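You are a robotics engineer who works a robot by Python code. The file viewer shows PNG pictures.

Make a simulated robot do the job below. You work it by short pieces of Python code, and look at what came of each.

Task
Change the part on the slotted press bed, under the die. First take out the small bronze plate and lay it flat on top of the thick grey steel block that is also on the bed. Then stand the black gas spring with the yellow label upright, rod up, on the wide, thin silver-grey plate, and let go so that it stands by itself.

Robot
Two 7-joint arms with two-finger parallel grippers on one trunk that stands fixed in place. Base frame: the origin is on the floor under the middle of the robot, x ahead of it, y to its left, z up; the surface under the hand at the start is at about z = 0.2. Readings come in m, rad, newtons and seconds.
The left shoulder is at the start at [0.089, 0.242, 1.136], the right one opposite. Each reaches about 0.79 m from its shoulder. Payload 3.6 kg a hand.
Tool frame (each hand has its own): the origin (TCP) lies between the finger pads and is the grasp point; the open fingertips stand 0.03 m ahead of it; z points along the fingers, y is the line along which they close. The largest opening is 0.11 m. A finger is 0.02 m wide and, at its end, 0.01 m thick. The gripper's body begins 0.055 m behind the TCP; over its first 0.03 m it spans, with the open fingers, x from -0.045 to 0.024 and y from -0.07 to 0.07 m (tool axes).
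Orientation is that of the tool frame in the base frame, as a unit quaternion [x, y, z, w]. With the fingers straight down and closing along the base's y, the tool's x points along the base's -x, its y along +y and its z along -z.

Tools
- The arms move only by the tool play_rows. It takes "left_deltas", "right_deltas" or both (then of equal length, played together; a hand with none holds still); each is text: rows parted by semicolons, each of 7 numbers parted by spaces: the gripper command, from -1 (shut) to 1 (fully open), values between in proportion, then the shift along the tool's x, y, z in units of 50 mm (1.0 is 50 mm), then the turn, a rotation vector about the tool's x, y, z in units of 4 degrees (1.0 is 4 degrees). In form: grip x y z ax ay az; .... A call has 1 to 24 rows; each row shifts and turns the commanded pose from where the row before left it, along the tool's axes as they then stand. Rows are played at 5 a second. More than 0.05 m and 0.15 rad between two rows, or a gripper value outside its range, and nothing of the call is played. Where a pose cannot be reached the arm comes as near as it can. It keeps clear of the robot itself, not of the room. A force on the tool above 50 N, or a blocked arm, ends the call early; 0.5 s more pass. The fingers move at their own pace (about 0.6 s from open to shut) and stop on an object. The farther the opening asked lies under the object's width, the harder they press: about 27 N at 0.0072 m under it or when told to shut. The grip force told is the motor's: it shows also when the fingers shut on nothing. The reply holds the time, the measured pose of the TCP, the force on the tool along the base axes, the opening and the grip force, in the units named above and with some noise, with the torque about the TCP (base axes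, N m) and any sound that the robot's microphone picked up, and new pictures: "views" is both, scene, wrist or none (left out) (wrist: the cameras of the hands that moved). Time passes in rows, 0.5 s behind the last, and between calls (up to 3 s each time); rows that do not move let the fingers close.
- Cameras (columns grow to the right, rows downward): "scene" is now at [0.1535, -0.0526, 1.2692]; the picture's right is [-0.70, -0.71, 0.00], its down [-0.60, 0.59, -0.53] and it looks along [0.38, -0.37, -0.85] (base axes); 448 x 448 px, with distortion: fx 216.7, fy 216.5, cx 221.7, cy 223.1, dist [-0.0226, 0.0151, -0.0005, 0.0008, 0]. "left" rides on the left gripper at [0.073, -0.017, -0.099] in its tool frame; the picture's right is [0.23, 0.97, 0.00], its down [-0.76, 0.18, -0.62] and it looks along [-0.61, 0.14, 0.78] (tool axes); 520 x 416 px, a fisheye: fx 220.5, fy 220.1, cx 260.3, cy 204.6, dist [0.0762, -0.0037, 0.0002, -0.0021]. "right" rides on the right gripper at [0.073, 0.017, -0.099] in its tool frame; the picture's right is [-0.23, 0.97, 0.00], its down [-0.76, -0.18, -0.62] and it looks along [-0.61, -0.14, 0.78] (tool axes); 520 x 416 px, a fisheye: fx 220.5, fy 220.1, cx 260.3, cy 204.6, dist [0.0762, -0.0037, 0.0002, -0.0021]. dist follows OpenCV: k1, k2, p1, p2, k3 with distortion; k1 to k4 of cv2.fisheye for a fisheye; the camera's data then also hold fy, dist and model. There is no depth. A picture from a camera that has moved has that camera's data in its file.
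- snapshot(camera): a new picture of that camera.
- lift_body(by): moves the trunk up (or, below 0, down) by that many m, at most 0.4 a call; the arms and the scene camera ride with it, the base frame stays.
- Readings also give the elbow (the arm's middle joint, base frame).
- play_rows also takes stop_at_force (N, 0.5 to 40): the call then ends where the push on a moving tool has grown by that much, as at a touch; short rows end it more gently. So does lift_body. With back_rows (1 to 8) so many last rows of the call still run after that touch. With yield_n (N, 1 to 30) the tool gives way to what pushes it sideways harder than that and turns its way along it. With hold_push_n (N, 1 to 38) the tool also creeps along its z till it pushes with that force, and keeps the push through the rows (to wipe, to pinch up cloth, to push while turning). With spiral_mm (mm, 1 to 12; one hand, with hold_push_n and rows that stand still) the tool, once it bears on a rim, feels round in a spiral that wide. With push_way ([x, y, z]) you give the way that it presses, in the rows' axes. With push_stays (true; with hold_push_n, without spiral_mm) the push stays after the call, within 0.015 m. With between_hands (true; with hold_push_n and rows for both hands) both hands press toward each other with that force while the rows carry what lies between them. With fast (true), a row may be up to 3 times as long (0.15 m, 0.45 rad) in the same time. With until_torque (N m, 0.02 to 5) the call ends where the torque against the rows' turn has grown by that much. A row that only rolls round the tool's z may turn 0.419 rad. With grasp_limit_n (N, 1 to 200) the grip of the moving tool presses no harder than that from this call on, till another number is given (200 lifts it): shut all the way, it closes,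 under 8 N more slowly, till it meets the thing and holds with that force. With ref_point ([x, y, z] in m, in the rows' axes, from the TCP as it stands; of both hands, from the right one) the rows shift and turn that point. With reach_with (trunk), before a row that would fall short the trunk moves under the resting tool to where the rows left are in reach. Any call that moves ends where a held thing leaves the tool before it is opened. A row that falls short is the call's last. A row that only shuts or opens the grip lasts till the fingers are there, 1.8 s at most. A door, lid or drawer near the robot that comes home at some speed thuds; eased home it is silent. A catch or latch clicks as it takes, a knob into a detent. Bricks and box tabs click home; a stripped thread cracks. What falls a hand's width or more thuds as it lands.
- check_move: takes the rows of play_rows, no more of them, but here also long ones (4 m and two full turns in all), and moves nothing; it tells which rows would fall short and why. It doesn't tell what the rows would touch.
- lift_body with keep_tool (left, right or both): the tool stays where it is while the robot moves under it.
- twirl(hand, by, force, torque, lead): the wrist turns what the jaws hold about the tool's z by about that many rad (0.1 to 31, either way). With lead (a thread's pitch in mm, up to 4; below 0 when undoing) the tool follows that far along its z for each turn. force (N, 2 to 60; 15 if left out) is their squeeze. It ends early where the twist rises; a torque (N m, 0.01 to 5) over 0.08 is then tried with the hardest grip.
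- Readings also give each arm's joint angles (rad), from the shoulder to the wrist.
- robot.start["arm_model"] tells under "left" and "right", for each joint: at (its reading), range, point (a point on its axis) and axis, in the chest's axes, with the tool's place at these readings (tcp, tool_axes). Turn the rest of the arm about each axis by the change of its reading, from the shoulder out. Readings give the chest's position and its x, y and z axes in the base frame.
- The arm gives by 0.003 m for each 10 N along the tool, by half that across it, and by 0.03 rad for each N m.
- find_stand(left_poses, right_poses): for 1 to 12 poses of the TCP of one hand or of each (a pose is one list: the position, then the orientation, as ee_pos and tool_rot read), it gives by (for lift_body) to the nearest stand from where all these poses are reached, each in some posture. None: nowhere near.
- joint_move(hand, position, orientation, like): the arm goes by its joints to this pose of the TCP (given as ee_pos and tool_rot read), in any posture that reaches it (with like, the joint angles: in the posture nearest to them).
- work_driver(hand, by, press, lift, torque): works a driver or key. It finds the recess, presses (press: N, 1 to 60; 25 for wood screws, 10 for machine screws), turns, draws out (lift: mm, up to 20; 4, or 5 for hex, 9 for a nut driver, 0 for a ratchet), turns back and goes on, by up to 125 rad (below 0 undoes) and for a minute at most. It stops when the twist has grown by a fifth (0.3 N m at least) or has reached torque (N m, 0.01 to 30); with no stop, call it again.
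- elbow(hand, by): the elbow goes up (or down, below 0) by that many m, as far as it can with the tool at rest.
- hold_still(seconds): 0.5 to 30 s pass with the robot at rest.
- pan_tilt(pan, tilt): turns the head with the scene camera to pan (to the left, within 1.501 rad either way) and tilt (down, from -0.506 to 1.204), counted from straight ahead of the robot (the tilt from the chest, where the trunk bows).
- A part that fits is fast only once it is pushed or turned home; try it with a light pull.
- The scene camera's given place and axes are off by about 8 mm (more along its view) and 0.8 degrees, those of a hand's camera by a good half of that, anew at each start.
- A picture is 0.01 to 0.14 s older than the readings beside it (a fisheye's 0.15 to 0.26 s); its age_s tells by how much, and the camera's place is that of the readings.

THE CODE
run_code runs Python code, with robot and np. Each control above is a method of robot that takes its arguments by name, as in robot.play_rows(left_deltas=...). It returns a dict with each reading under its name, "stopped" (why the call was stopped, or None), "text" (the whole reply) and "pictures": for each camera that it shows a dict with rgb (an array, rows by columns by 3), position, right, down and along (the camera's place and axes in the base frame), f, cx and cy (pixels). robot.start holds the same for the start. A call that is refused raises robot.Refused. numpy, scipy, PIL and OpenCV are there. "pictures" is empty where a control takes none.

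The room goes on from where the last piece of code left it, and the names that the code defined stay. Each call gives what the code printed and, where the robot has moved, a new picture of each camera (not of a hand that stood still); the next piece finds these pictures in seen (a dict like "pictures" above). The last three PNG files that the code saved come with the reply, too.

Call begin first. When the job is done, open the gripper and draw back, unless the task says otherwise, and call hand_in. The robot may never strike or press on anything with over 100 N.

Request:
begin()

```text
The code runs in /workdir/runs/start0.
time: 0.0
left_ee_pos: [0.3489, -0.0152, 0.6452]
left_tool_rot: [0.0, 1.0, -0.001, 0.0]
left_contact_force: [-0.6, -1.1, -0.2]
left_torque: [0.01, -0.01, -0.02]
left_gripper_width: 0.1101
left_gripper_force: 0.1
left_joint angles: [0.298, -0.101, -0.775, 1.541, 0.707, -2.08, 1.487]
left_elbow: [0.1435, 0.1891, 0.8324]
right_ee_pos: [0.2443, -0.3319, 0.5984]
right_tool_rot: [-0.001, 1.0, 0.0, 0.0]
right_contact_force: [-0.8, 1.1, 0.4]
right_torque: [-0.02, -0.03, -0.04]
right_gripper_width: 0.11
right_gripper_force: 0.1
right_joint angles: [-0.148, 0.918, -0.56, 1.927, 0.901, -1.316, 1.07]
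right_elbow: [0.0475, -0.4778, 0.9377]
trunk travel left (down, up): [-0.253, 0.51]
chest position: [0.0693, -0.0003, 1.1405]
chest axes: [[0.9811, 0.0002, -0.1933], [-0.0002, 1.0, 0.0002], [0.1933, -0.0001, 0.9811]]
head pan, tilt: [-0.775, 1.007]
at 0 s; pictures: scene, right, left
```

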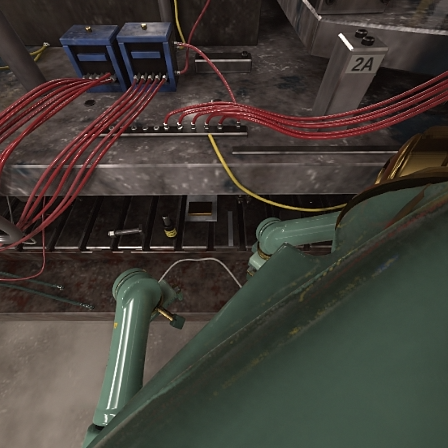

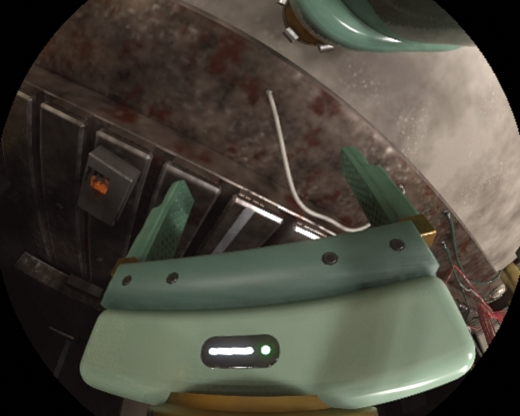

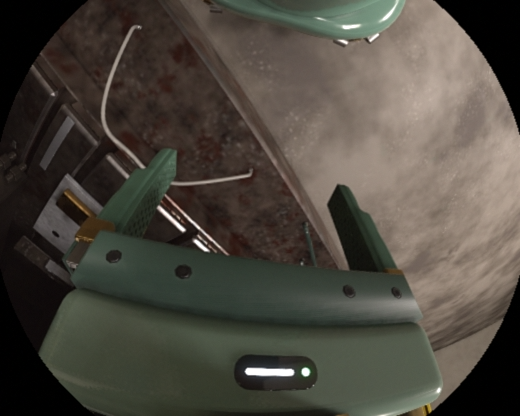

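```python
from PIL import Image
import cv2, json
s=robot.start
print(s.keys())
for k,p in s['pictures'].items():
    print(k,{a:b for a,b in p.items() if a!='rgb'})
print(s['arm_model'])
def save(p,name,crop=None,sc=2,gamma=1.0):
    im=p['rgb'] if isinstance(p,dict) else p
    if crop: im=im[crop[1]:crop[3],crop[0]:crop[2]]
    im=cv2.resize(im,None,fx=sc,fy=sc,interpolation=cv2.INTER_CUBIC)
    if gamma!=1: im=(255*(im/255.)**gamma).astype(np.uint8)
    Image.fromarray(im).save(name)
save(s['pictures']['scene'],'a.png',(80,160,300,300),5,0.7)
save(s['pictures']['left'],'b.png',None,2,0.7)
save(s['pictures']['right'],'c.png',None,2,0.7)
```

```text
dict_keys(['stopped', 'text', 'time', 'left_ee_pos', 'left_tool_rot', 'left_contact_force', 'left_torque', 'left_gripper_width', 'left_gripper_force', 'left_joint angles', 'left_elbow', 'right_ee_pos', 'right_tool_rot', 'right_contact_force', 'right_torque', 'right_gripper_width', 'right_gripper_force', 'right_joint angles', 'right_elbow', 'trunk travel left (down, up)', 'chest position', 'chest axes', 'head pan, tilt', 'pictures', 'arm_model'])
scene {'position': array([ 0.1535, -0.0526,  1.2692]), 'right': array([-6.994e-01, -7.147e-01,  1.000e-04]), 'down': array([-0.6043,  0.5913, -0.5341]), 'along': array([ 0.3816, -0.3736, -0.8454]), 'f': 216.7, 'cx': 221.7, 'cy': 223.1, 'fy': 216.5, 'dist': array([-0.0226,  0.0151, -0.0005,  0.0008,  0.    ]), 'model': 'radial', 'age_s': 0.034}
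right {'position': array([ 0.1691, -0.315 ,  0.6969]), 'right': array([ 2.250e-01,  9.743e-01, -4.000e-04]), 'down': array([ 0.7625, -0.1759,  0.6227]), 'along': array([ 0.6067, -0.1404, -0.7824]), 'f': 220.5, 'cx': 260.3, 'cy': 204.6, 'fy': 220.1, 'dist': array([ 0.0762, -0.0037,  0.0002, -0.0021]), 'model': 'fisheye', 'age_s': 0.236}
left {'position': array([ 0.2743, -0.0322,  0.7447]), 'right': array([-2.285e-01,  9.736e-01,  5.000e-04]), 'down': array([0.7621, 0.1785, 0.6224]), 'along': array([ 0.6059,  0.1425, -0.7827]), 'f': 220.5, 'cx': 260.3, 'cy': 204.6, 'fy': 220.1, 'dist': array([ 0.0762, -0.0037,  0.0002, -0.0021]), 'model': 'fisheye', 'age_s': 0.231}
{'left': {'at': [0.29915, -0.10123, -0.77528, 1.54078, 0.70738, -2.07991, 1.4865], 'range': [[-1.15192, 2.96706], [-0.40143, 2.56563], [-2.56563, 2.56563], [0.03491, 2.51327], [-2.86234, 2.86234], [-2.86234, 2.86234], [-3.00197, 3.00197]], 'point': [[0.0196, 0.1739, 0.0002], [0.0196, 0.2419, 0.0002], [0.047, 0.2325, -0.0888], [0.1304, 0.1901, -0.2883], [0.2001, 0.1233, -0.2933], [0.3314, -0.0136, -0.2444], [0.342, -0.0136, -0.2983]], 'axis': [[0.0, -1.0, 0.0002], [0.9555, 0.0, 0.295], [-0.2935, 0.1012, 0.9506], [-0.6901, -0.7106, -0.1374], [-0.6701, 0.6991, -0.2497], [-0.9432, -0.0729, 0.324], [-0.1932, 0.0002, 0.9812]], 'slides': [False, False, False, False, False, False, False], 'tcp': [0.3681, -0.0137, -0.4308], 'tool_axes': [[-0.9812, -0.0002, -0.1932], [-0.0001, 1.0, -0.0003], [0.1932, -0.0002, -0.9812]]}, 'right': {'at': [-0.14783, 0.91769, -0.56095, 1.92754, 0.90007, -1.31633, 1.06954], 'range': [[-1.15192, 2.96706], [-0.40143, 2.56563], [-2.56563, 2.56563], [0.03491, 2.51327], [-2.86234, 2.86234], [-2.86234, 2.86234], [-3.00197, 3.00197]], 'point': [[0.0195, -0.1735, 0.0002], [0.0195, -0.2415, 0.0002], [0.0112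, -0.3158, -0.056], [0.0143, -0.4799, -0.2031], [0.0896, -0.4448, -0.2525], [0.238, -0.3312, -0.3109], [0.2486, -0.3312, -0.3649]], 'axis': [[0.0, -1.0, 0.0002], [-0.9891, 0.0001, 0.147], [-0.0894, -0.7943, -0.6009], [0.6251, -0.5145, 0.587], [0.7578, 0.5803, -0.2984], [0.8424, -0.4149, -0.3438], [0.1931, -0.0004, -0.9812]], 'slides': [False, False, False, False, False, False, False], 'tcp': [0.2747, -0.3313, -0.4974], 'tool_axes': [[-0.9812, -0.0019, -0.1931], [-0.0017, 1.0, -0.0008], [0.1931, -0.0004, -0.9812]]}}
at 0 s; pictures: a.png, b.png, c.png
```

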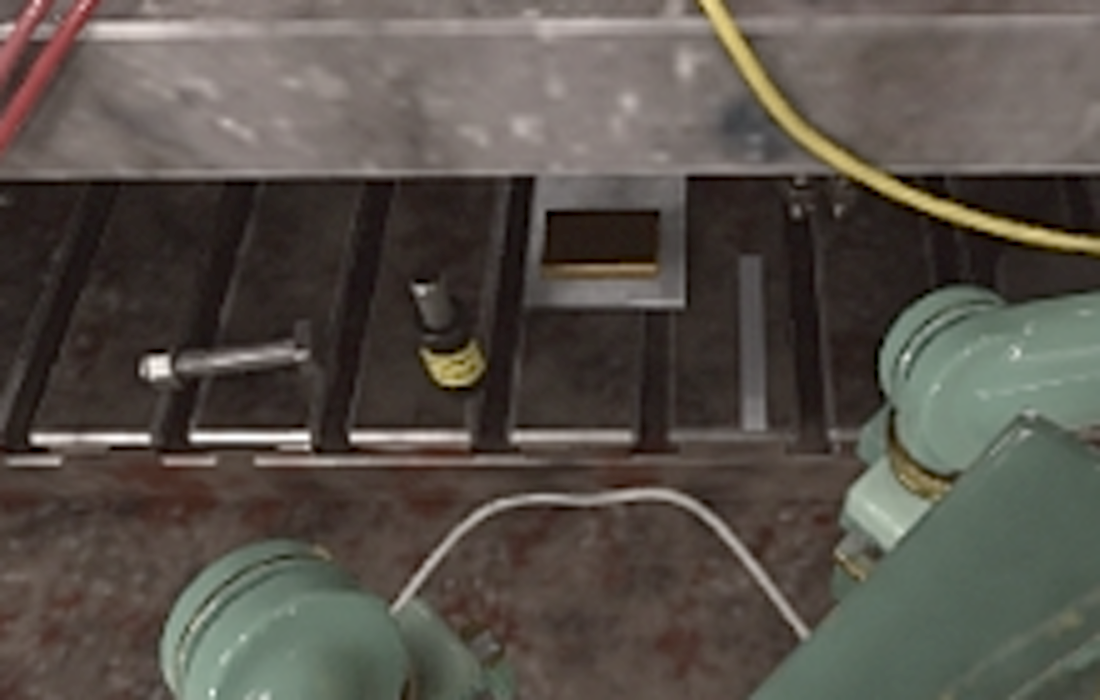

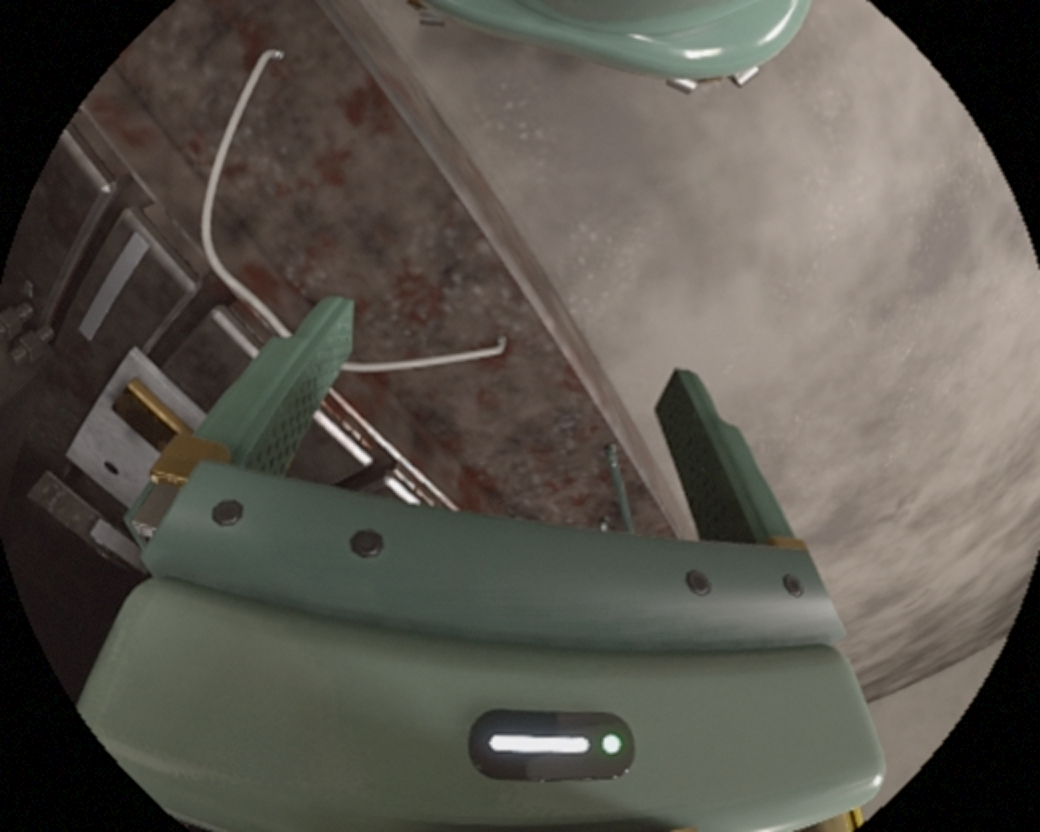

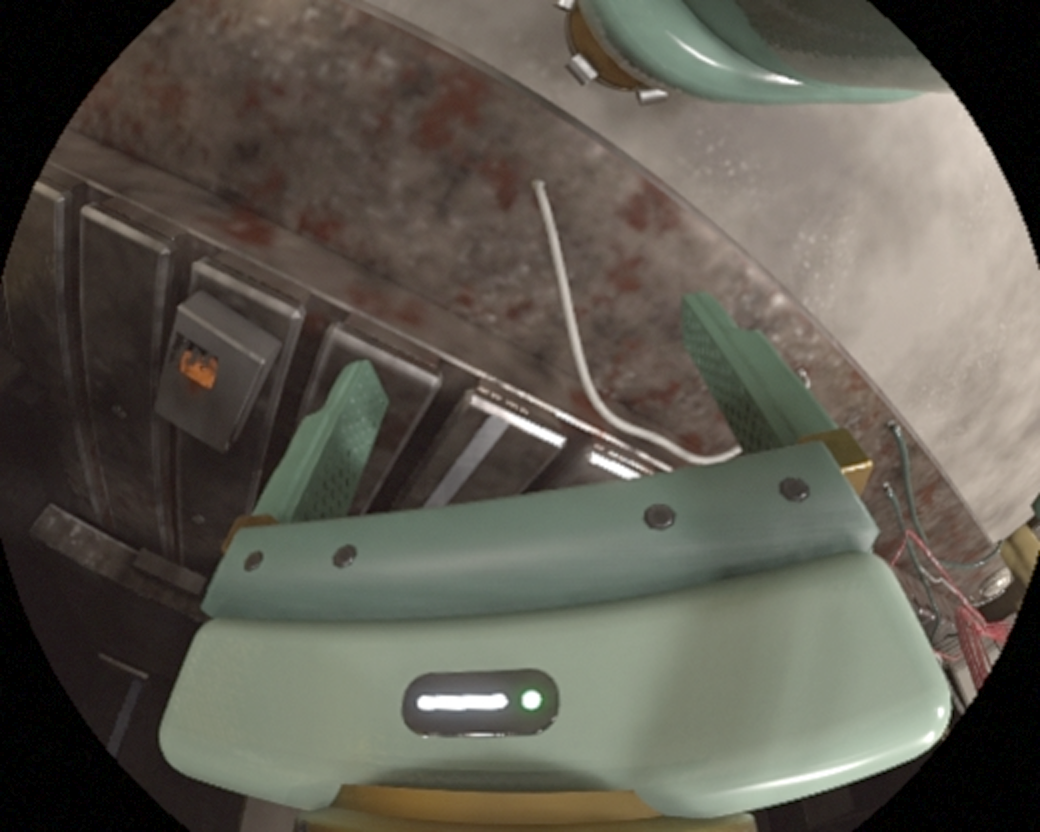

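```python
from scipy.spatial.transform import Rotation as Rot
np.set_printoptions(precision=4,suppress=True,linewidth=160)
def K(p): return np.array([[p['f'],0,p['cx']],[0,p['fy'],p['cy']],[0,0,1.]])
def RC(p):
    M=np.stack([p['right'],p['down'],p['along']],1)
    u,_,vt=np.linalg.svd(M); return u@vt
def ray(p,uv):
    u,v=uv
    if p['model']=='fisheye':
        x=(u-p['cx'])/p['f']; y=(v-p['cy'])/p['fy']; td=np.hypot(x,y); k=p['dist']; t=td
        for _ in range(30):
            f=t*(1+k[0]*t**2+k[1]*t**4+k[2]*t**6+k[3]*t**8)-td
            df=1+3*k[0]*t**2+5*k[1]*t**4+7*k[2]*t**6+9*k[3]*t**8
            t-=f/df
        d=np.array([np.sin(t)*x/max(td,1e-9),np.sin(t)*y/max(td,1e-9),np.cos(t)])
    else:
        q=cv2.undistortPoints(np.array([[[u,v]]],float),K(p),np.array(p['dist']))[0,0]
        d=np.array([q[0],q[1],1.]); d/=np.linalg.norm(d)
    return np.array(p['position']),RC(p)@d
def proj(p,P):
    P=np.asarray(P,float); sh=P.shape
    c=(P.reshape(-1,3)-p['position'])@RC(p); k=p['dist']
    if p['model']=='fisheye':
        r=np.hypot(c[:,0],c[:,1]); t=np.arctan2(r,c[:,2])
        td=t*(1+k[0]*t**2+k[1]*t**4+k[2]*t**6+k[3]*t**8)
        x=td*c[:,0]/np.maximum(r,1e-9); y=td*c[:,1]/np.maximum(r,1e-9)
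        x[t>1.7]=1e3
    else:
        z=np.where(c[:,2]>1e-3,c[:,2],1e-3)
        a=c[:,0]/z; b=c[:,1]/z; r2=a*a+b*b; f=1+k[0]*r2+k[1]*r2**2+k[4]*r2**3
        x=a*f+2*k[2]*a*b+k[3]*(r2+2*a*a); y=b*f+k[2]*(r2+2*b*b)+2*k[3]*a*b
    return np.stack([p['f']*x+p['cx'],p['fy']*y+p['cy']],1).reshape(sh[:-1]+(2,))
def onz(p,uv,z):
    o,d=ray(p,uv); return o+d*(z-o[2])/d[2]
def tri(obs):
    A=np.zeros((3,3)); b=np.zeros(3)
    for p,uv in obs:
        o,d=ray(p,uv); M=np.eye(3)-np.outer(d,d); A+=M; b+=M@o
    X=np.linalg.solve(A,b)
    return X,[np.round(proj(p,X)-np.array(uv),1).tolist() for p,uv in obs]
def unc(uv,crop,sc): return ((uv[0]+.5)/sc-.5+crop[0],(uv[1]+.5)/sc-.5+crop[1])
S0=s['pictures']
c=(80,160)
print('silver FR',tri([(S0['scene'],unc((685,305),c,5)),(S0['left'],unc((135,348),(0,0),2))]))
print('bronze FR top',tri([(S0['scene'],unc((659,264),c,5)),(S0['left'],unc((128,385),(0,0),2))]))
print('strip near R',tri([(S0['scene'],unc((766,428),c,5)),(S0['left'],unc((137,232),(0,0),2)),(S0['right'],unc((487,415),(0,0),2))]))
r=robot.pan_tilt(pan=-0.775,tilt=0.45); H1=r['pictures']['scene']; save(H1,'a.png',None,2,0.8)
r=robot.pan_tilt(pan=0.0,tilt=0.8); H2=r['pictures']['scene']; save(H2,'b.png',None,2,0.8)
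r=robot.pan_tilt(pan=-1.4,tilt=0.8); H3=r['pictures']['scene']; save(H3,'c.png',None,2,0.8)
```

```text
silver FR (array([ 0.5886, -0.4472,  0.361 ]), [[0.6, 0.3], [0.5, 1.2]])
bronze FR top (array([ 0.6284, -0.4513,  0.3874]), [[0.8, 0.3], [0.8, 1.4]])
strip near R (array([ 0.4398, -0.4124,  0.3492]), [[1.0, 0.3], [0.9, 1.0], [0.5, 0.8]])
at 5 s; pictures: scene, a.png, b.png, c.png
```

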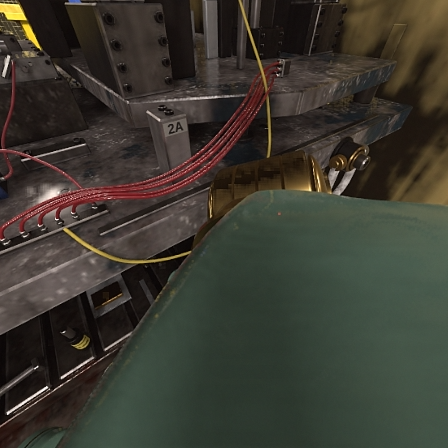

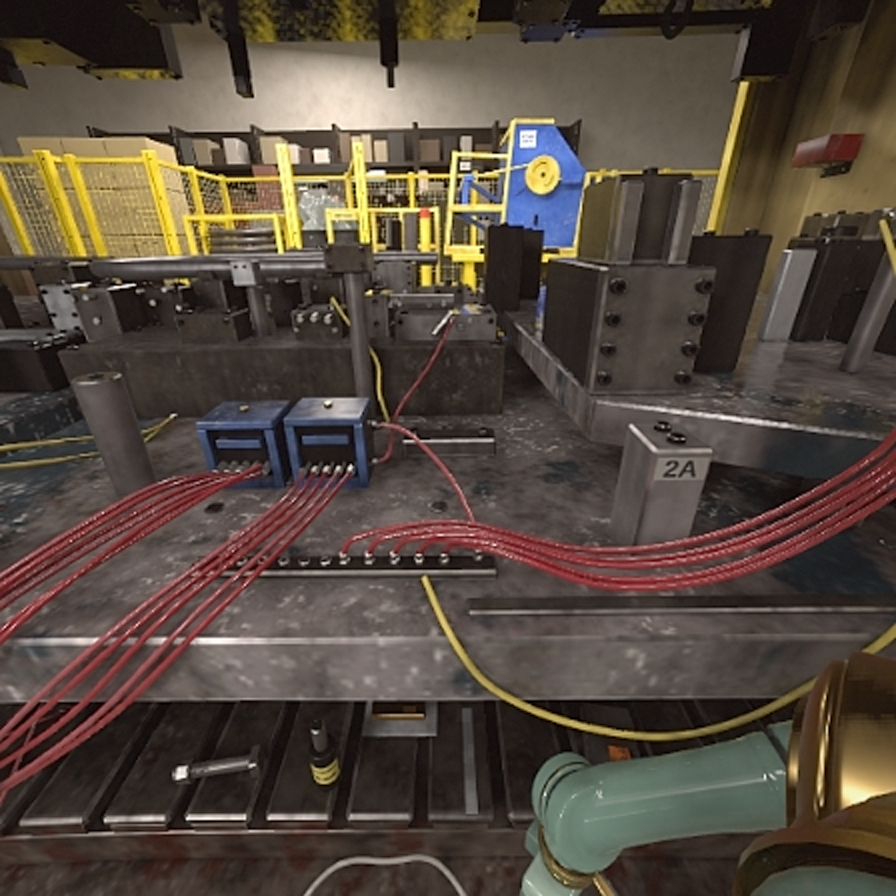

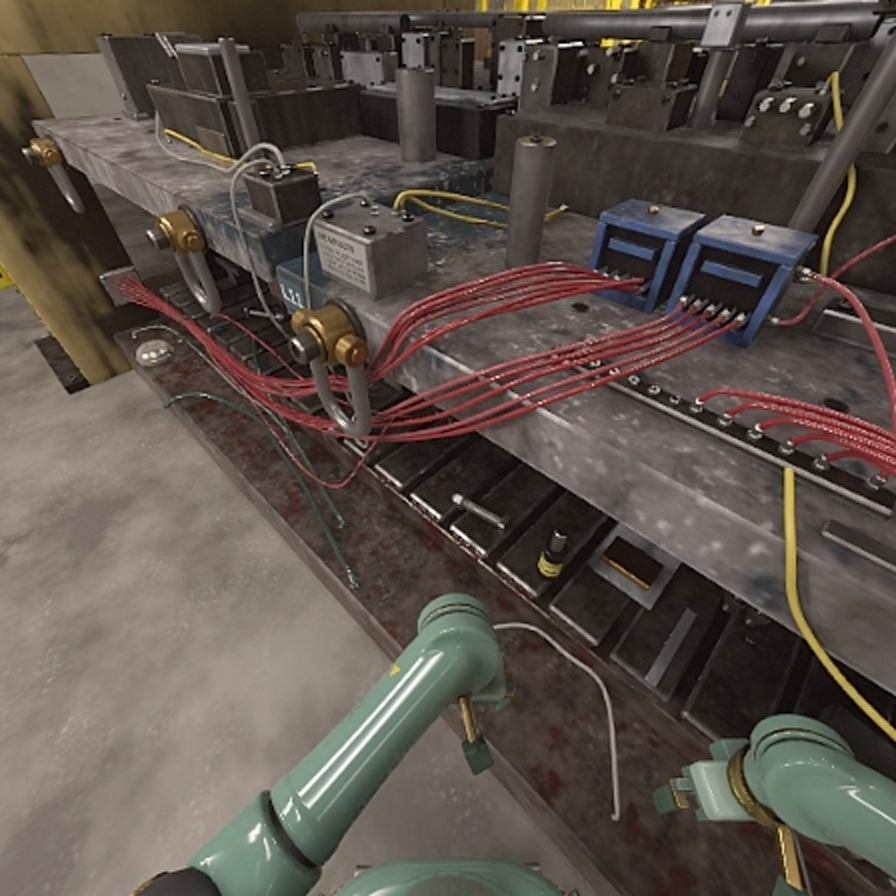

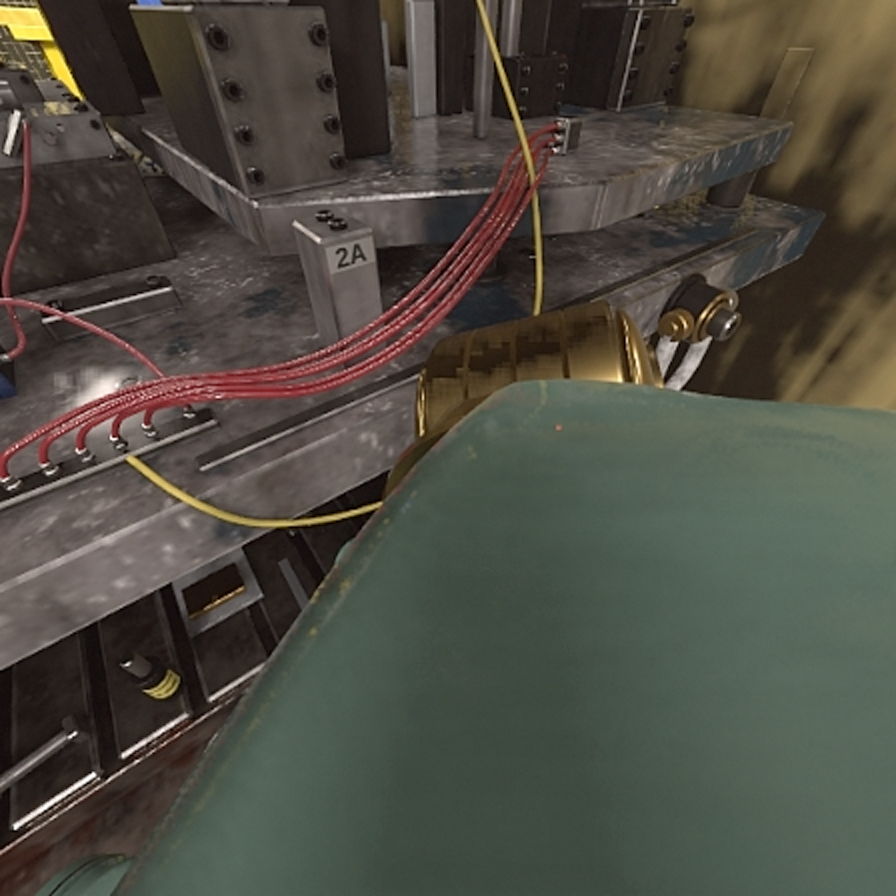

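```python
YAW=-0.775
def setyaw(y):
    global YAW,U,V,Z,RP
    YAW=y;U=np.array([np.cos(y),np.sin(y),0]);V=np.array([-np.sin(y),np.cos(y),0]);Z=np.array([0,0,1.]);RP=np.stack([U,V,Z],1)
setyaw(YAW)
def W(q): return np.asarray(q,float)@RP.T
def P_(x): return np.asarray(x,float)@RP
def ortho(p,z,ur,vr,res=0.001,gamma=0.7,grid=0.05):
    us=np.arange(ur[1],ur[0],-res); vs=np.arange(vr[1],vr[0],-res)
    vv,uu=np.meshgrid(vs,us)
    uv=proj(p,W(np.stack([uu,vv,np.full_like(uu,z)],-1))).astype(np.float32)
    im=cv2.remap(p['rgb'],uv[...,0],uv[...,1],cv2.INTER_CUBIC)
    im=np.ascontiguousarray((255*(im/255.)**gamma).astype(np.uint8))
    if grid:
        ov=im.copy()
        for g in np.arange(np.ceil(ur[0]/grid)*grid,ur[1],grid):
            y=int(round((ur[1]-g)/res)); cv2.line(ov,(0,y),(im.shape[1],y),(0,255,255),1); cv2.putText(im,'%.2f'%g,(2,y-2),0,0.4,(255,255,0),1);cv2.putText(ov,'%.2f'%g,(2,y-2),0,0.4,(255,255,0),1)
        for g in np.arange(np.ceil(vr[0]/grid)*grid,vr[1],grid):
            x=int(round((vr[1]-g)/res)); cv2.line(ov,(x,0),(x,im.shape[0]),(0,255,255),1); cv2.putText(im,'%.2f'%g,(x+2,12),0,0.4,(255,255,0),1);cv2.putText(ov,'%.2f'%g,(x+2,12),0,0.4,(255,255,0),1)
        im=cv2.addWeighted(im,0.75,ov,0.25,0)
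    return im
def sv(im,n): Image.fromarray(im).save(n)
sv(ortho(S0['scene'],0.35,(0.3,1.1),(-0.5,0.7)),'a.png')
sv(ortho(S0['right'],0.35,(0.3,1.1),(-0.5,0.7)),'b.png')
sv(ortho(S0['left'],0.35,(0.3,1.1),(-0.5,0.7)),'c.png')
for n,p in [('S0',S0['scene']),('H1',H1),('H2',H2),('H3',H3)]: print(n,P_(p['position']))
print(P_(s['left_ee_pos']),P_(s['right_ee_pos']),P_([0.089,0.242,1.136]),P_([0.089,-0.242,1.136]))
```

```text
S0 [0.1465 0.0698 1.2692]
H1 [0.1729 0.0698 1.3194]
H2 [0.1345 0.1315 1.2864]
H3 [0.1428 0.0184 1.2861]
[0.2599 0.2333 0.6452] [ 0.4068 -0.0662  0.5984] [-0.1057  0.2352  1.136 ] [ 0.2329 -0.1106  1.136 ]
at 5 s; pictures: a.png, b.png, c.png
```

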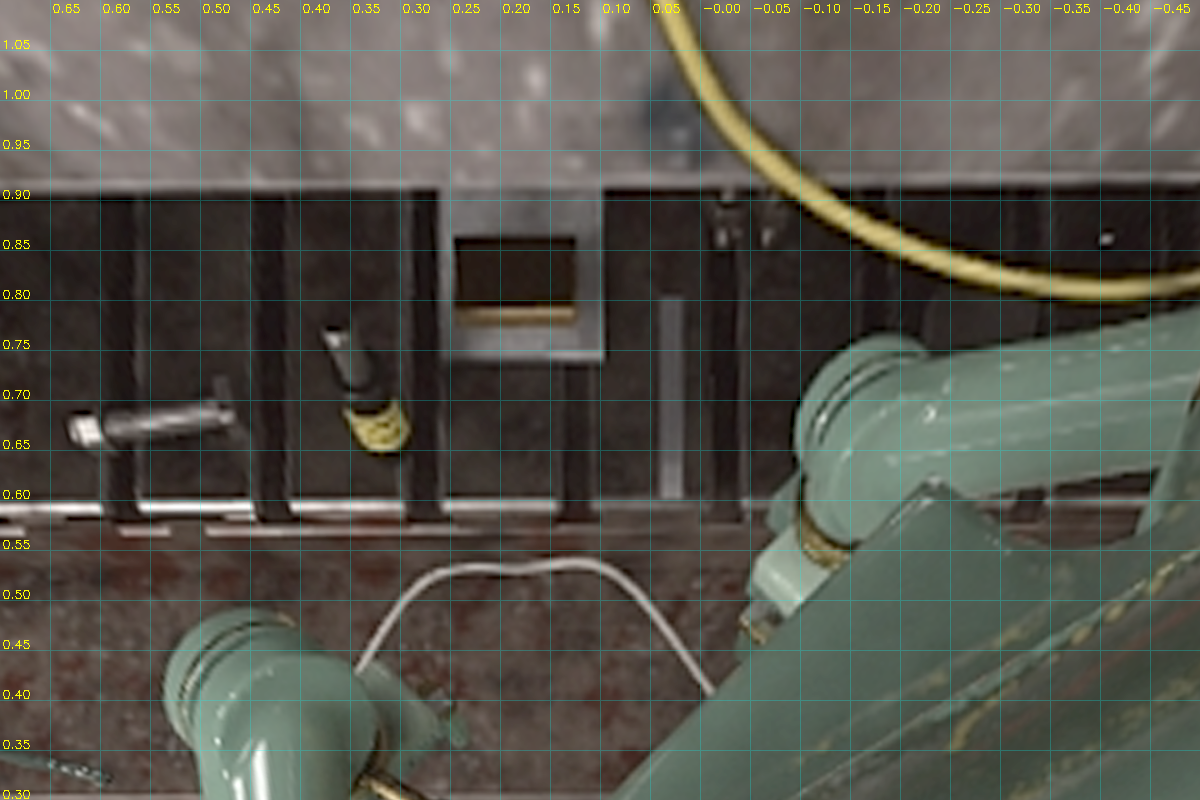

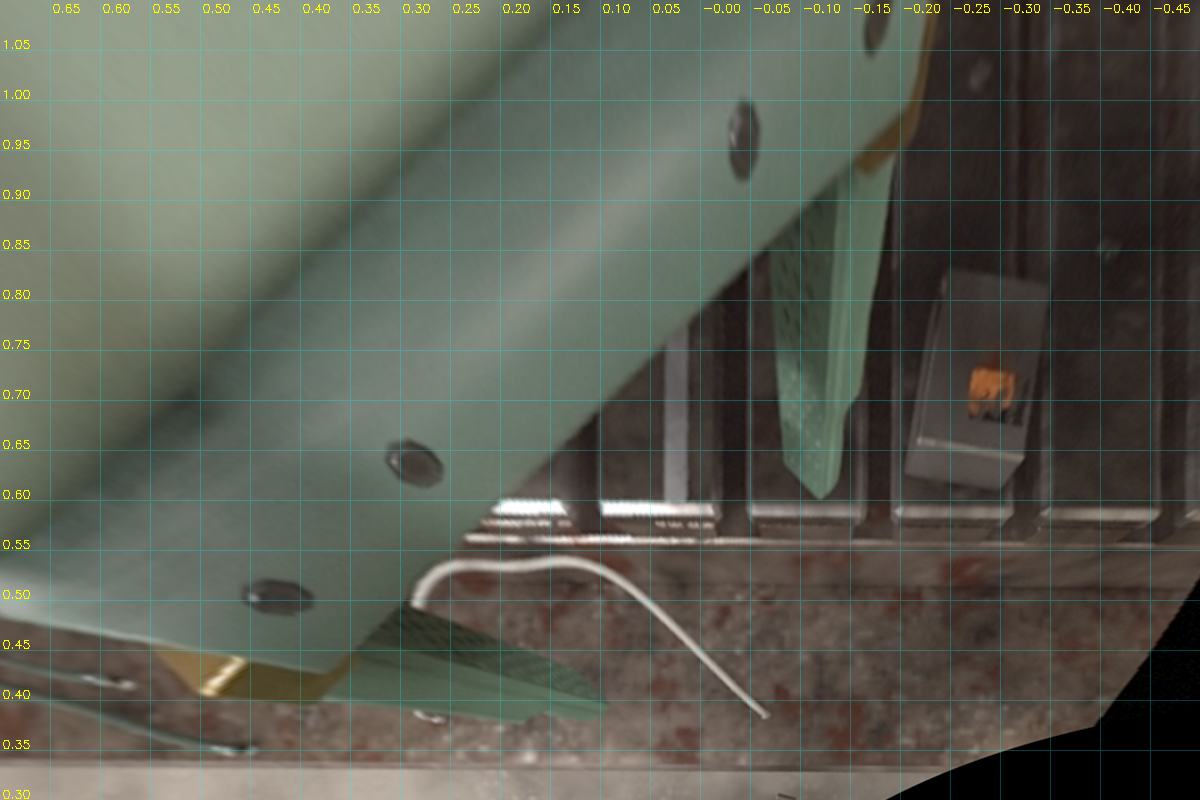

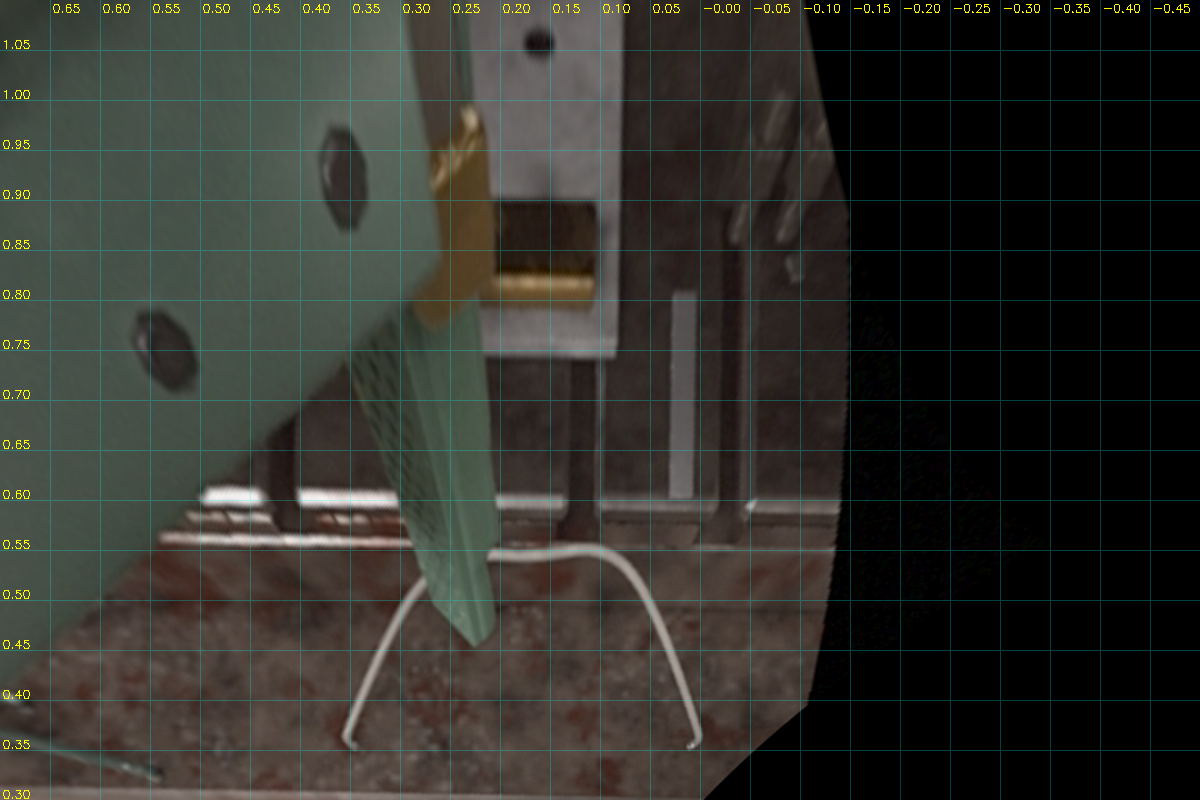

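```python
def st(r):
    for h in ('left','right'):
        R=Rot.from_quat(r[h+'_tool_rot']).as_matrix()
        print(h,'tcp(uvz)',P_(r[h+'_ee_pos']),'x',P_(R[:,0]).round(3),'y',P_(R[:,1]).round(3),'z',P_(R[:,2]).round(3),'w',r[h+'_gripper_width'],'gf',r[h+'_gripper_force'])
        print('   F',P_(r[h+'_contact_force']).round(1),'elb',P_(r[h+'_elbow']),'q',np.array(r[h+'_joint angles']))
    print('chest',r['chest position'],r['chest axes'][0],'travel',r['trunk travel left (down, up)'],'stopped',r['stopped'])
r=robot.pan_tilt(pan=-0.775,tilt=0.75); H4=r['pictures']['scene']
r=robot.lift_body(by=-0.10,keep_tool='both'); st(r); print(r['text'])
r=robot.pan_tilt(pan=-0.775,tilt=0.65); H5=r['pictures']['scene']; print(P_(H5['position']))
save(H4,'a.png',None,2,0.8);save(H5,'b.png',None,2,0.8)
```

```text
left tcp(uvz) [0.2594 0.2331 0.6457] x [-0.714 -0.7    0.   ] y [-0.7    0.714 -0.002] z [ 0.001 -0.001 -1.   ] w 0.1101 gf 0.0
   F [ 0.6 -0.7 -0.6] elb [-0.0309  0.2306  0.8275] q [ 0.291 -0.106 -0.768  1.566  0.712 -2.11   1.494]
right tcp(uvz) [ 0.4071 -0.0663  0.5987] x [-0.713 -0.701  0.   ] y [-0.701  0.713  0.   ] z [ 0.  0. -1.] w 0.11 gf 0.1
   F [-0.3  0.1  0.2] elb [ 0.3697 -0.3134  0.9341] q [-0.155  0.929 -0.552  1.95   0.906 -1.326  1.08 ]
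chest [0.0707, -0.0001, 1.1362] [0.9802, 0.0, -0.198] travel [-0.247, 0.516] stopped None
time: 7.1
left_ee_pos: [0.3484, -0.015, 0.6457]
left_tool_rot: [0.0, 1.0, -0.001, 0.0]
left_contact_force: [-0.1, -0.9, -0.6]
left_torque: [0.01, -0.02, -0.02]
left_gripper_width: 0.1101
left_gripper_force: 0.0
left_joint angles: [0.291, -0.106, -0.768, 1.566, 0.712, -2.11, 1.494]
left_elbow: [0.1393, 0.1864, 0.8275]
left hand out of reach, approached as far as the arm can: row 1
right_ee_pos: [0.2445, -0.3322, 0.5987]
right_tool_rot: [-0.001, 1.0, 0.0, 0.0]
right_contact_force: [-0.1, 0.3, 0.2]
right_torque: [-0.01, -0.02, -0.01]
right_gripper_width: 0.11
right_gripper_force: 0.1
right_joint angles: [-0.155, 0.929, -0.552, 1.95, 0.906, -1.326, 1.08]
right_elbow: [0.0448, -0.4826, 0.9341]
trunk travel left (down, up): [-0.247, 0.516]
chest position: [0.0707, -0.0001, 1.1362]
chest axes: [[0.9802, 0.0, -0.198], [0.0, 1.0, 0.0002], [0.198, -0.0002, 0.9802]]
head pan, tilt: [-0.777, 0.752]
[0.1683 0.0712 1.295 ]
at 8 s; pictures: scene, a.png, b.png
```

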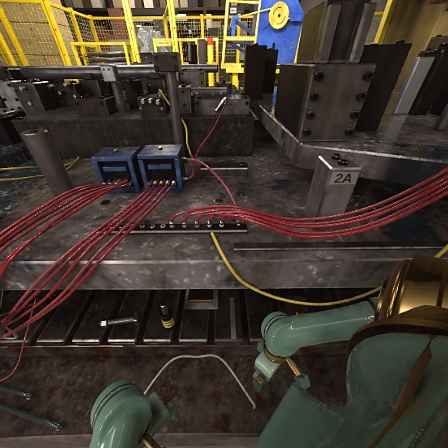

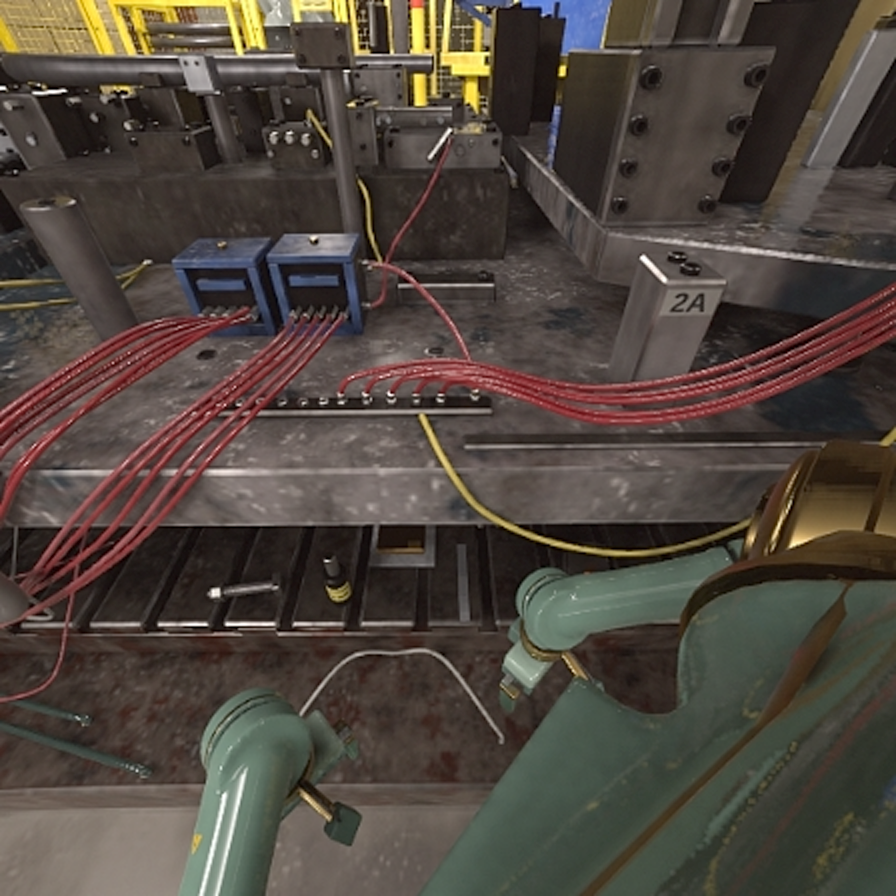

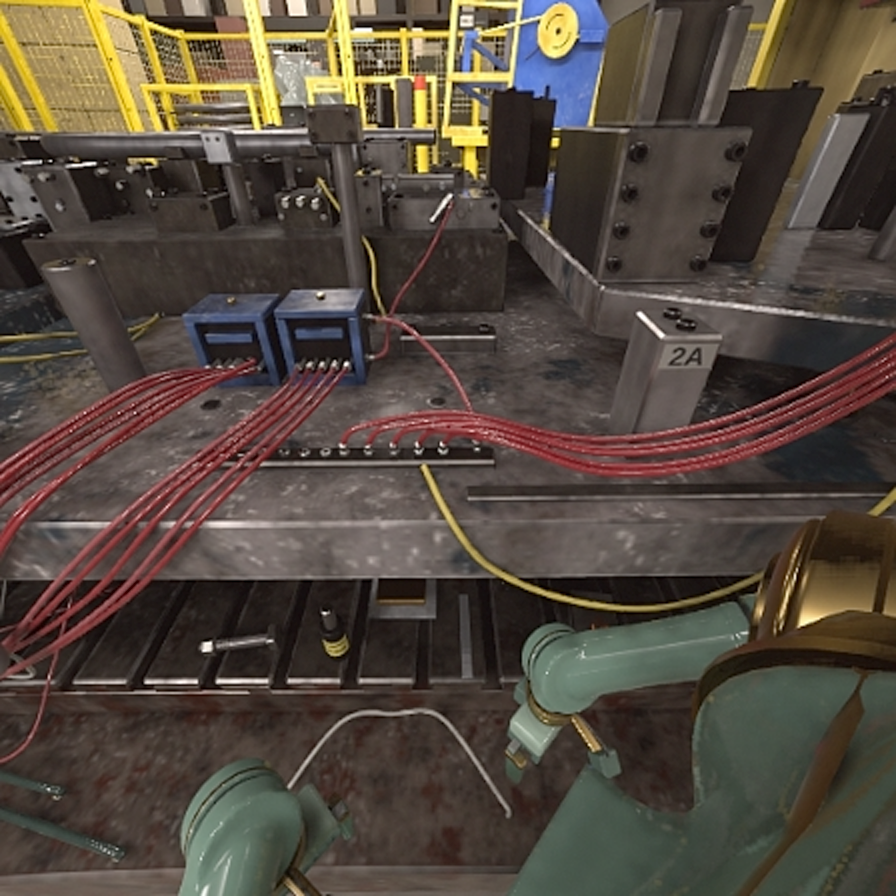

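```python
def elev(p,ud,vr,zr,res=0.002,gamma=0.8):
    zs=np.arange(zr[1],zr[0],-res); vs=np.arange(vr[1],vr[0],-res)
    vv,zz=np.meshgrid(vs,zs)
    uv=proj(p,W(np.stack([np.full_like(zz,ud),vv,zz],-1))).astype(np.float32)
    im=cv2.remap(p['rgb'],uv[...,0],uv[...,1],cv2.INTER_CUBIC)
    return im
def ncc(a,b):
    a=a.astype(float).mean(2);b=b.astype(float).mean(2)
    a=a-cv2.GaussianBlur(a,(0,0),10);b=b-cv2.GaussianBlur(b,(0,0),10)
    return (a*b).sum()/np.sqrt((a*a).sum()*(b*b).sum())
for ud in np.arange(0.45,0.85,0.025):
    zl=1.2692-(ud-0.1465)/(0.91-0.1465)*0.919
    ims=[elev(p,ud,(0.1,0.35),(zl-0.005,zl+0.12)) for p in (S0['scene'],H1,H2,H3)]
    print(round(ud,3),round(zl,3),[round(ncc(ims[0],i),2) for i in ims[1:]],round(ncc(ims[2],ims[3]),2))
AM=s['arm_model']
def chestT(r):
    return np.array(r['chest position']),np.array(r['chest axes']).T
def fk(h,q,ch):
    m=AM[h]; R=np.eye(3); t=np.zeros(3); pts=[]; ax=[]
    for i in range(7):
        p=R@np.array(m['point'][i])+t; a=R@np.array(m['axis'][i]); a/=np.linalg.norm(a)
        pts.append(p); ax.append(a)
        Ri=Rot.from_rotvec(a*(q[i]-m['at'][i])).as_matrix()
        R=Ri@R; t=Ri@(t-p)+p
    tcp=R@np.array(m['tcp'])+t; Rt=R@np.array(m['tool_axes']).T
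    c,Rc=ch
    return Rc@tcp+c,Rc@Rt,np.array(pts)@Rc.T+c,np.array(ax)@Rc.T
for h in ('left','right'):
    p,R,pts,ax=fk(h,r[h+'_joint angles'],chestT(r)); print(p,r[h+'_ee_pos']); print(P_(pts)); print(R.round(3))
    print(fk(h,np.zeros(7),(np.zeros(3),np.eye(3))))
```

```text
0.45 0.904 [np.float64(0.58), np.float64(0.76), np.float64(0.3)] 0.22
0.475 0.874 [np.float64(-0.01), np.float64(0.76), np.float64(0.29)] 0.18
0.5 0.844 [np.float64(-0.04), np.float64(0.68), np.float64(0.19)] 0.1
0.525 0.814 [np.float64(-0.04), np.float64(0.68), np.float64(0.06)] 0.05
0.55 0.784 [np.float64(-0.0), np.float64(0.67), np.float64(-0.1)] -0.08
0.575 0.753 [np.float64(0.03), np.float64(0.65), np.float64(-0.12)] -0.11
0.6 0.723 [np.float64(0.07), np.float64(0.6), np.float64(-0.19)] -0.17
0.625 0.693 [np.float64(0.06), np.float64(0.58), np.float64(-0.21)] -0.19
0.65 0.663 [np.float64(0.04), np.float64(0.56), np.float64(-0.16)] -0.17
0.675 0.633 [np.float64(0.04), np.float64(0.54), np.float64(-0.1)] -0.16
0.7 0.603 [np.float64(0.04), np.float64(0.52), np.float64(-0.06)] -0.14
0.725 0.573 [np.float64(0.04), np.float64(0.51), np.float64(-0.01)] -0.09
0.75 0.543 [np.float64(0.01), np.float64(0.51), np.float64(0.01)] -0.04
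0.775 0.513 [np.float64(-0.03), np.float64(0.5), np.float64(0.03)] -0.03
0.8 0.483 [np.float64(-0.06), np.float64(0.49), np.float64(0.06)] -0.02
0.825 0.453 [np.float64(-0.06), np.float64(0.49), np.float64(0.06)] 0.0
[ 0.3478 -0.0133  0.6472] [0.349, -0.0153, 0.6452]
[[-0.0572  0.1872  1.1325]
 [-0.1048  0.2358  1.1326]
 [-0.0916  0.235   1.0399]
 [-0.0317  0.2331  0.8278]
 [ 0.0635  0.233   0.8112]
 [ 0.2576  0.2335  0.8372]
 [ 0.2576  0.2336  0.7823]]
[[-1.    -0.001  0.001]
 [-0.001  1.     0.001]
 [-0.001  0.001 -1.   ]]
(array([ 0.0197,  0.2417, -0.7898]), array([[-1.    ,  0.0001,  0.0002],
       [ 0.0001,  1.    , -0.0003],
       [-0.0002, -0.0003, -1.    ]]), array([[ 0.0196,  0.1739,  0.0002],
       [ 0.0196,  0.2419,  0.0002],
       [ 0.0196,  0.242 , -0.0934],
       [ 0.0488,  0.2419, -0.3118],
       [ 0.0196,  0.2419, -0.404 ],
       [ 0.0197,  0.2419, -0.5998],
       [ 0.0197,  0.2419, -0.6548]]), array([[ 0.    , -1.    ,  0.0002],
       [ 1.    , -0.0001,  0.0003],
       [-0.0003,  0.0002,  1.    ],
       [-0.    , -1.    ,  0.0002],
       [-0.0003,  0.0002,  1.    ],
       [-0.0002, -0.8658,  0.5003],
       [-0.0002,  0.0003,  1.    ]]))
[ 0.2424 -0.3312  0.6   ] [0.2446, -0.3321, 0.5986]
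[[ 0.1858 -0.061   1.1325]
 [ 0.2334 -0.1096  1.1325]
 [ 0.272  -0.1767  1.08  ]
 [ 0.3692 -0.3136  0.9372]
 [ 0.3901 -0.2428  0.8747]
 [ 0.4051 -0.0669  0.7901]
 [ 0.405  -0.0669  0.735 ]]
[[-1.    -0.004 -0.001]
 [-0.004  1.     0.   ]
 [ 0.001  0.    -1.   ]]
(array([ 0.02  , -0.2417, -0.7898]), array([[-1.    , -0.0001,  0.0004],
       [-0.0002,  1.    , -0.0001],
       [-0.0004, -0.0001, -1.    ]]), array([[ 0.0195, -0.1735,  0.0002],
       [ 0.0195, -0.2415,  0.0002],
       [ 0.0196, -0.2415, -0.0933],
       [ 0.0488, -0.2416, -0.3118],
       [ 0.0198, -0.2416, -0.404 ],
       [ 0.0199, -0.2416, -0.5998],
       [ 0.0199, -0.2416, -0.6548]]), array([[ 0.    , -1.    ,  0.0002],
       [-1.    ,  0.0001, -0.0003],
       [ 0.0003, -0.0002, -1.    ],
       [ 0.    , -1.    ,  0.0001],
       [ 0.0004, -0.0001, -1.    ],
       [ 0.0003, -0.866 , -0.5001],
       [ 0.0004, -0.0001, -1.    ]]))
at 8 s; pictures: none, as the robot has not moved
```

```python
def edgerow(p,u,v0,sign,w=4,hw=8):
    g=p['rgb'].astype(float).mean(2)[:,u-hw:u+hw+1].mean(1)
    d=sign*np.gradient(g); i=int(v0)-w+np.argmax(d[int(v0)-w:int(v0)+w+1])
    a,b,c_=d[i-1:i+2]; return i+0.5*(a-c_)/(a-2*b+c_)
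def tri2(obs):
    A=[];b=[]
    for p,uv in obs:
        o,d=ray(p,uv); o=P_(o); d=P_(d); n=np.array([d[2],-d[0]]); n/=np.linalg.norm(n)
        A.append(n); b.append(n@o[[0,2]])
    A=np.array(A);b=np.array(b);x=np.linalg.lstsq(A,b,rcond=None)[0]; return x,A@x-b
low=[(p,(200,edgerow(p,200,v,-1))) for p,v in [(S0['scene'],195),(H1,350),(H4,261),(H5,288)]]
print([l[1] for l in low],tri2(low))
up=[(p,(190,edgerow(p,190,v,1,w=2))) for p,v in [(S0['scene'],163.5),(H1,318),(H4,232),(H5,259)]]
print([l[1] for l in up],tri2(up))
def Q(zdir,ydir):
    z=W(zdir);z=z/np.linalg.norm(z);y=W(ydir);y=y-z*(y@z);y/=np.linalg.norm(y);x=np.cross(y,z)
    return np.stack([x,y,z],1)
def pose(p,R): return list(W(p))+list(Rot.from_matrix(R).as_quat())
for h in ('left','right'):
  for name,p,R in [('plate vert',(0.8,0.18,0.39),Q((0,0,-1),(1,0,0))),('plate vert2',(0.8,0.18,0.39),Q((0,0,-1),(-1,0,0))),('plate tilt',(0.8,0.18,0.39),Q((0,0.7,-0.7),(1,0,0))),
                 ('plate fwd',(0.8,0.18,0.39),Q((0.7,0,-0.7),(0,1,0))),('spring',(0.66,0.315,0.42),Q((0.8,0.3,-0.5),(-0.3,0.8,0))),('block',(0.69,-0.26,0.42),Q((0,0,-1),(1,0,0)))]:
    try:
        x=robot.find_stand(**{h+'_poses':[pose(p,R)]}); print(h,name,x['text'])
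    except Exception as e: print(h,name,e)
```

```text
[(200, np.float64(194.47557251908398)), (200, np.float64(349.90866058906033)), (200, np.float64(261.8658964143426)), (200, np.float64(288.6782841823056))] (array([0.4401, 0.9175]), array([-0.0004, -0.0005,  0.0004,  0.0004]))
[(190, np.float64(163.046303929651)), (190, np.float64(317.85883324160704)), (190, np.float64(233.30662305805396)), (190, np.float64(259.698103955541))] (array([0.4473, 0.9968]), array([-0.0002, -0.0002,  0.0004,  0.    ]))
left plate vert by: None
left plate vert2 by: None
left plate tilt by: None
left plate fwd by: None
left spring by: None
left block by: None
right plate vert by: None
right plate vert2 by: None
right plate tilt by: None
right plate fwd by: None
right spring by: -0.2
right block by: -0.2
at 8 s; pictures: scene
```

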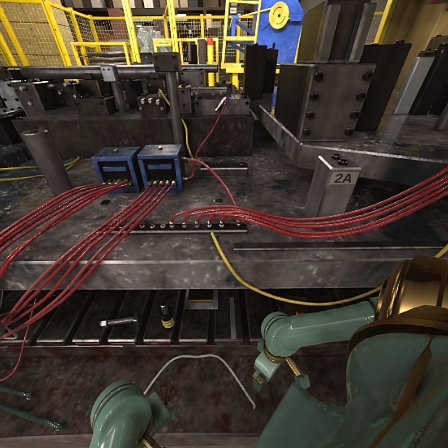

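```python
last=r
GR={'left':1.0,'right':1.0}
def cur(h,r=None):
    r=r or last
    return np.array(r[h+'_ee_pos']),Rot.from_quat(r[h+'_tool_rot']).as_matrix()
def mkrows(p0,R0,p1,R1,g,step=0.03,astep=0.1,nmin=1):
    rv=Rot.from_matrix(R0.T@R1).as_rotvec()
    n=max(nmin,int(np.ceil(np.linalg.norm(p1-p0)/step)),int(np.ceil(np.linalg.norm(rv)/astep)))
    rows=[];R=R0
    for i in range(n):
        d=R.T@(p1-p0)/n/0.05; a=rv/n/np.radians(4)
        rows.append([g,*d,*a]); R=R@Rot.from_rotvec(rv/n).as_matrix()
    return rows
def txt(rows): return '; '.join(' '.join('%.5f'%x for x in row) for row in rows)
def extra(r):
    keys=('time:','left_','right_','trunk travel','chest ','head pan')
    return [l for l in r['text'].split('\n') if not l.startswith(keys)]
def play(h,rows,**kw):
    global last
    for i in range(0,len(rows),24):
        last=robot.play_rows(**{h+'_deltas':txt(rows[i:i+24])},**kw)
        e=extra(last)
        if e: print('  >>',e)
        if last['stopped']: print('STOPPED',last['stopped']); break
    return last
def plan(h,p=None,R=None,g=None,step=0.03,astep=0.1,dp=None):
    p0,R0=cur(h)
    p1=p0 if p is None else W(p)
    if dp is not None: p1=p1+W(dp)
    return mkrows(p0,R0,p1,R0 if R is None else R,GR[h] if g is None else g,step,astep)
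def move(h,p=None,R=None,g=None,step=0.03,astep=0.1,dp=None,**kw):
    if g is not None: GR[h]=g
    return play(h,plan(h,p,R,g,step,astep,dp),**kw)
def chk(h,p=None,R=None,dp=None,step=0.04,astep=0.14):
    rows=plan(h,p,R,None,step,astep,dp)
    x=robot.check_move(**{h+'_deltas':txt(rows)}); print('check',len(rows),x['text'])
def snap(c): return robot.snapshot(camera=c)['pictures'][c]
chk('right',dp=(-0.08,0,0))
move('right',dp=(-0.06,0,0),step=0.02); st(last)
```

```text
check 2 every row is in reach
  >> ["right joints allow a turn about the tool's z of: [2.618, -5.236]"]
left tcp(uvz) [0.2599 0.2333 0.6452] x [-0.714 -0.7    0.   ] y [-0.7    0.714 -0.002] z [ 0.001 -0.001 -1.   ] w 0.1101 gf 0.0
   F [-0.2 -0.2 -0.3] elb [-0.0291  0.237   0.8262] q [ 0.293 -0.106 -0.768  1.562  0.71  -2.107  1.494]
right tcp(uvz) [ 0.3457 -0.0658  0.5993] x [-0.713 -0.701  0.   ] y [-0.701  0.713 -0.002] z [ 0.001 -0.001 -1.   ] w 0.11 gf 0.1
   F [-0.  -0.3 -0.3] elb [ 0.3386 -0.3204  0.9263] q [-0.25   0.86  -0.593  2.047  0.752 -1.384  1.208]
chest [0.0709, -0.0001, 1.1362] [0.9802, 0.0001, -0.1981] travel [-0.247, 0.516] stopped None
at 9 s; pictures: scene, right
```

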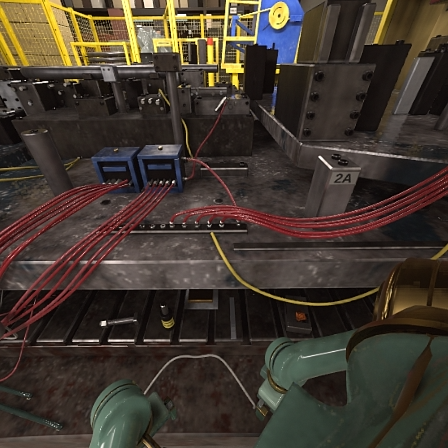

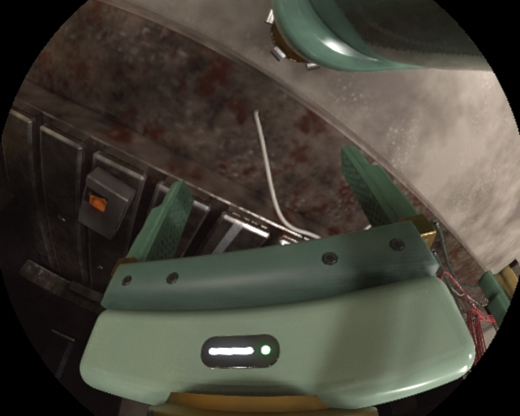

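```python
CH=[(s['chest position'],s['chest axes'][0],-0.253),(last['chest position'],last['chest axes'][0],-0.247)]
last=robot.lift_body(by=-0.08); st(last); print(extra(last))
CH.append((last['chest position'],last['chest axes'][0],last['trunk travel left (down, up)'][0]))
H6=snap('scene'); print(P_(H6['position'])); save(H6,'a.png',None,2,0.8)
```

```text
left tcp(uvz) [0.2593 0.2329 0.5673] x [-0.713 -0.701  0.002] y [-0.701  0.713  0.004] z [-0.004  0.001 -1.   ] w 0.1101 gf 0.0
   F [-0.2 -0.8  0.4] elb [-0.0288  0.2359  0.7384] q [ 0.293 -0.101 -0.787  1.656  0.67  -2.149  1.525]
right tcp(uvz) [ 0.3465 -0.0665  0.5199] x [-0.712 -0.703 -0.004] y [-0.703  0.712 -0.   ] z [ 0.003  0.003 -1.   ] w 0.11 gf 0.0
   F [-0.7  0.  -0.9] elb [ 0.3292 -0.3191  0.8519] q [-0.332  0.806 -0.473  2.093  0.661 -1.361  1.147]
chest [0.1037, 0.0008, 1.0544] [0.9569, 0.0, -0.2906] travel [-0.167, 0.596] stopped None
[]
[0.1986 0.101  1.2108]
at 11 s; pictures: scene, right, left, a.png
```

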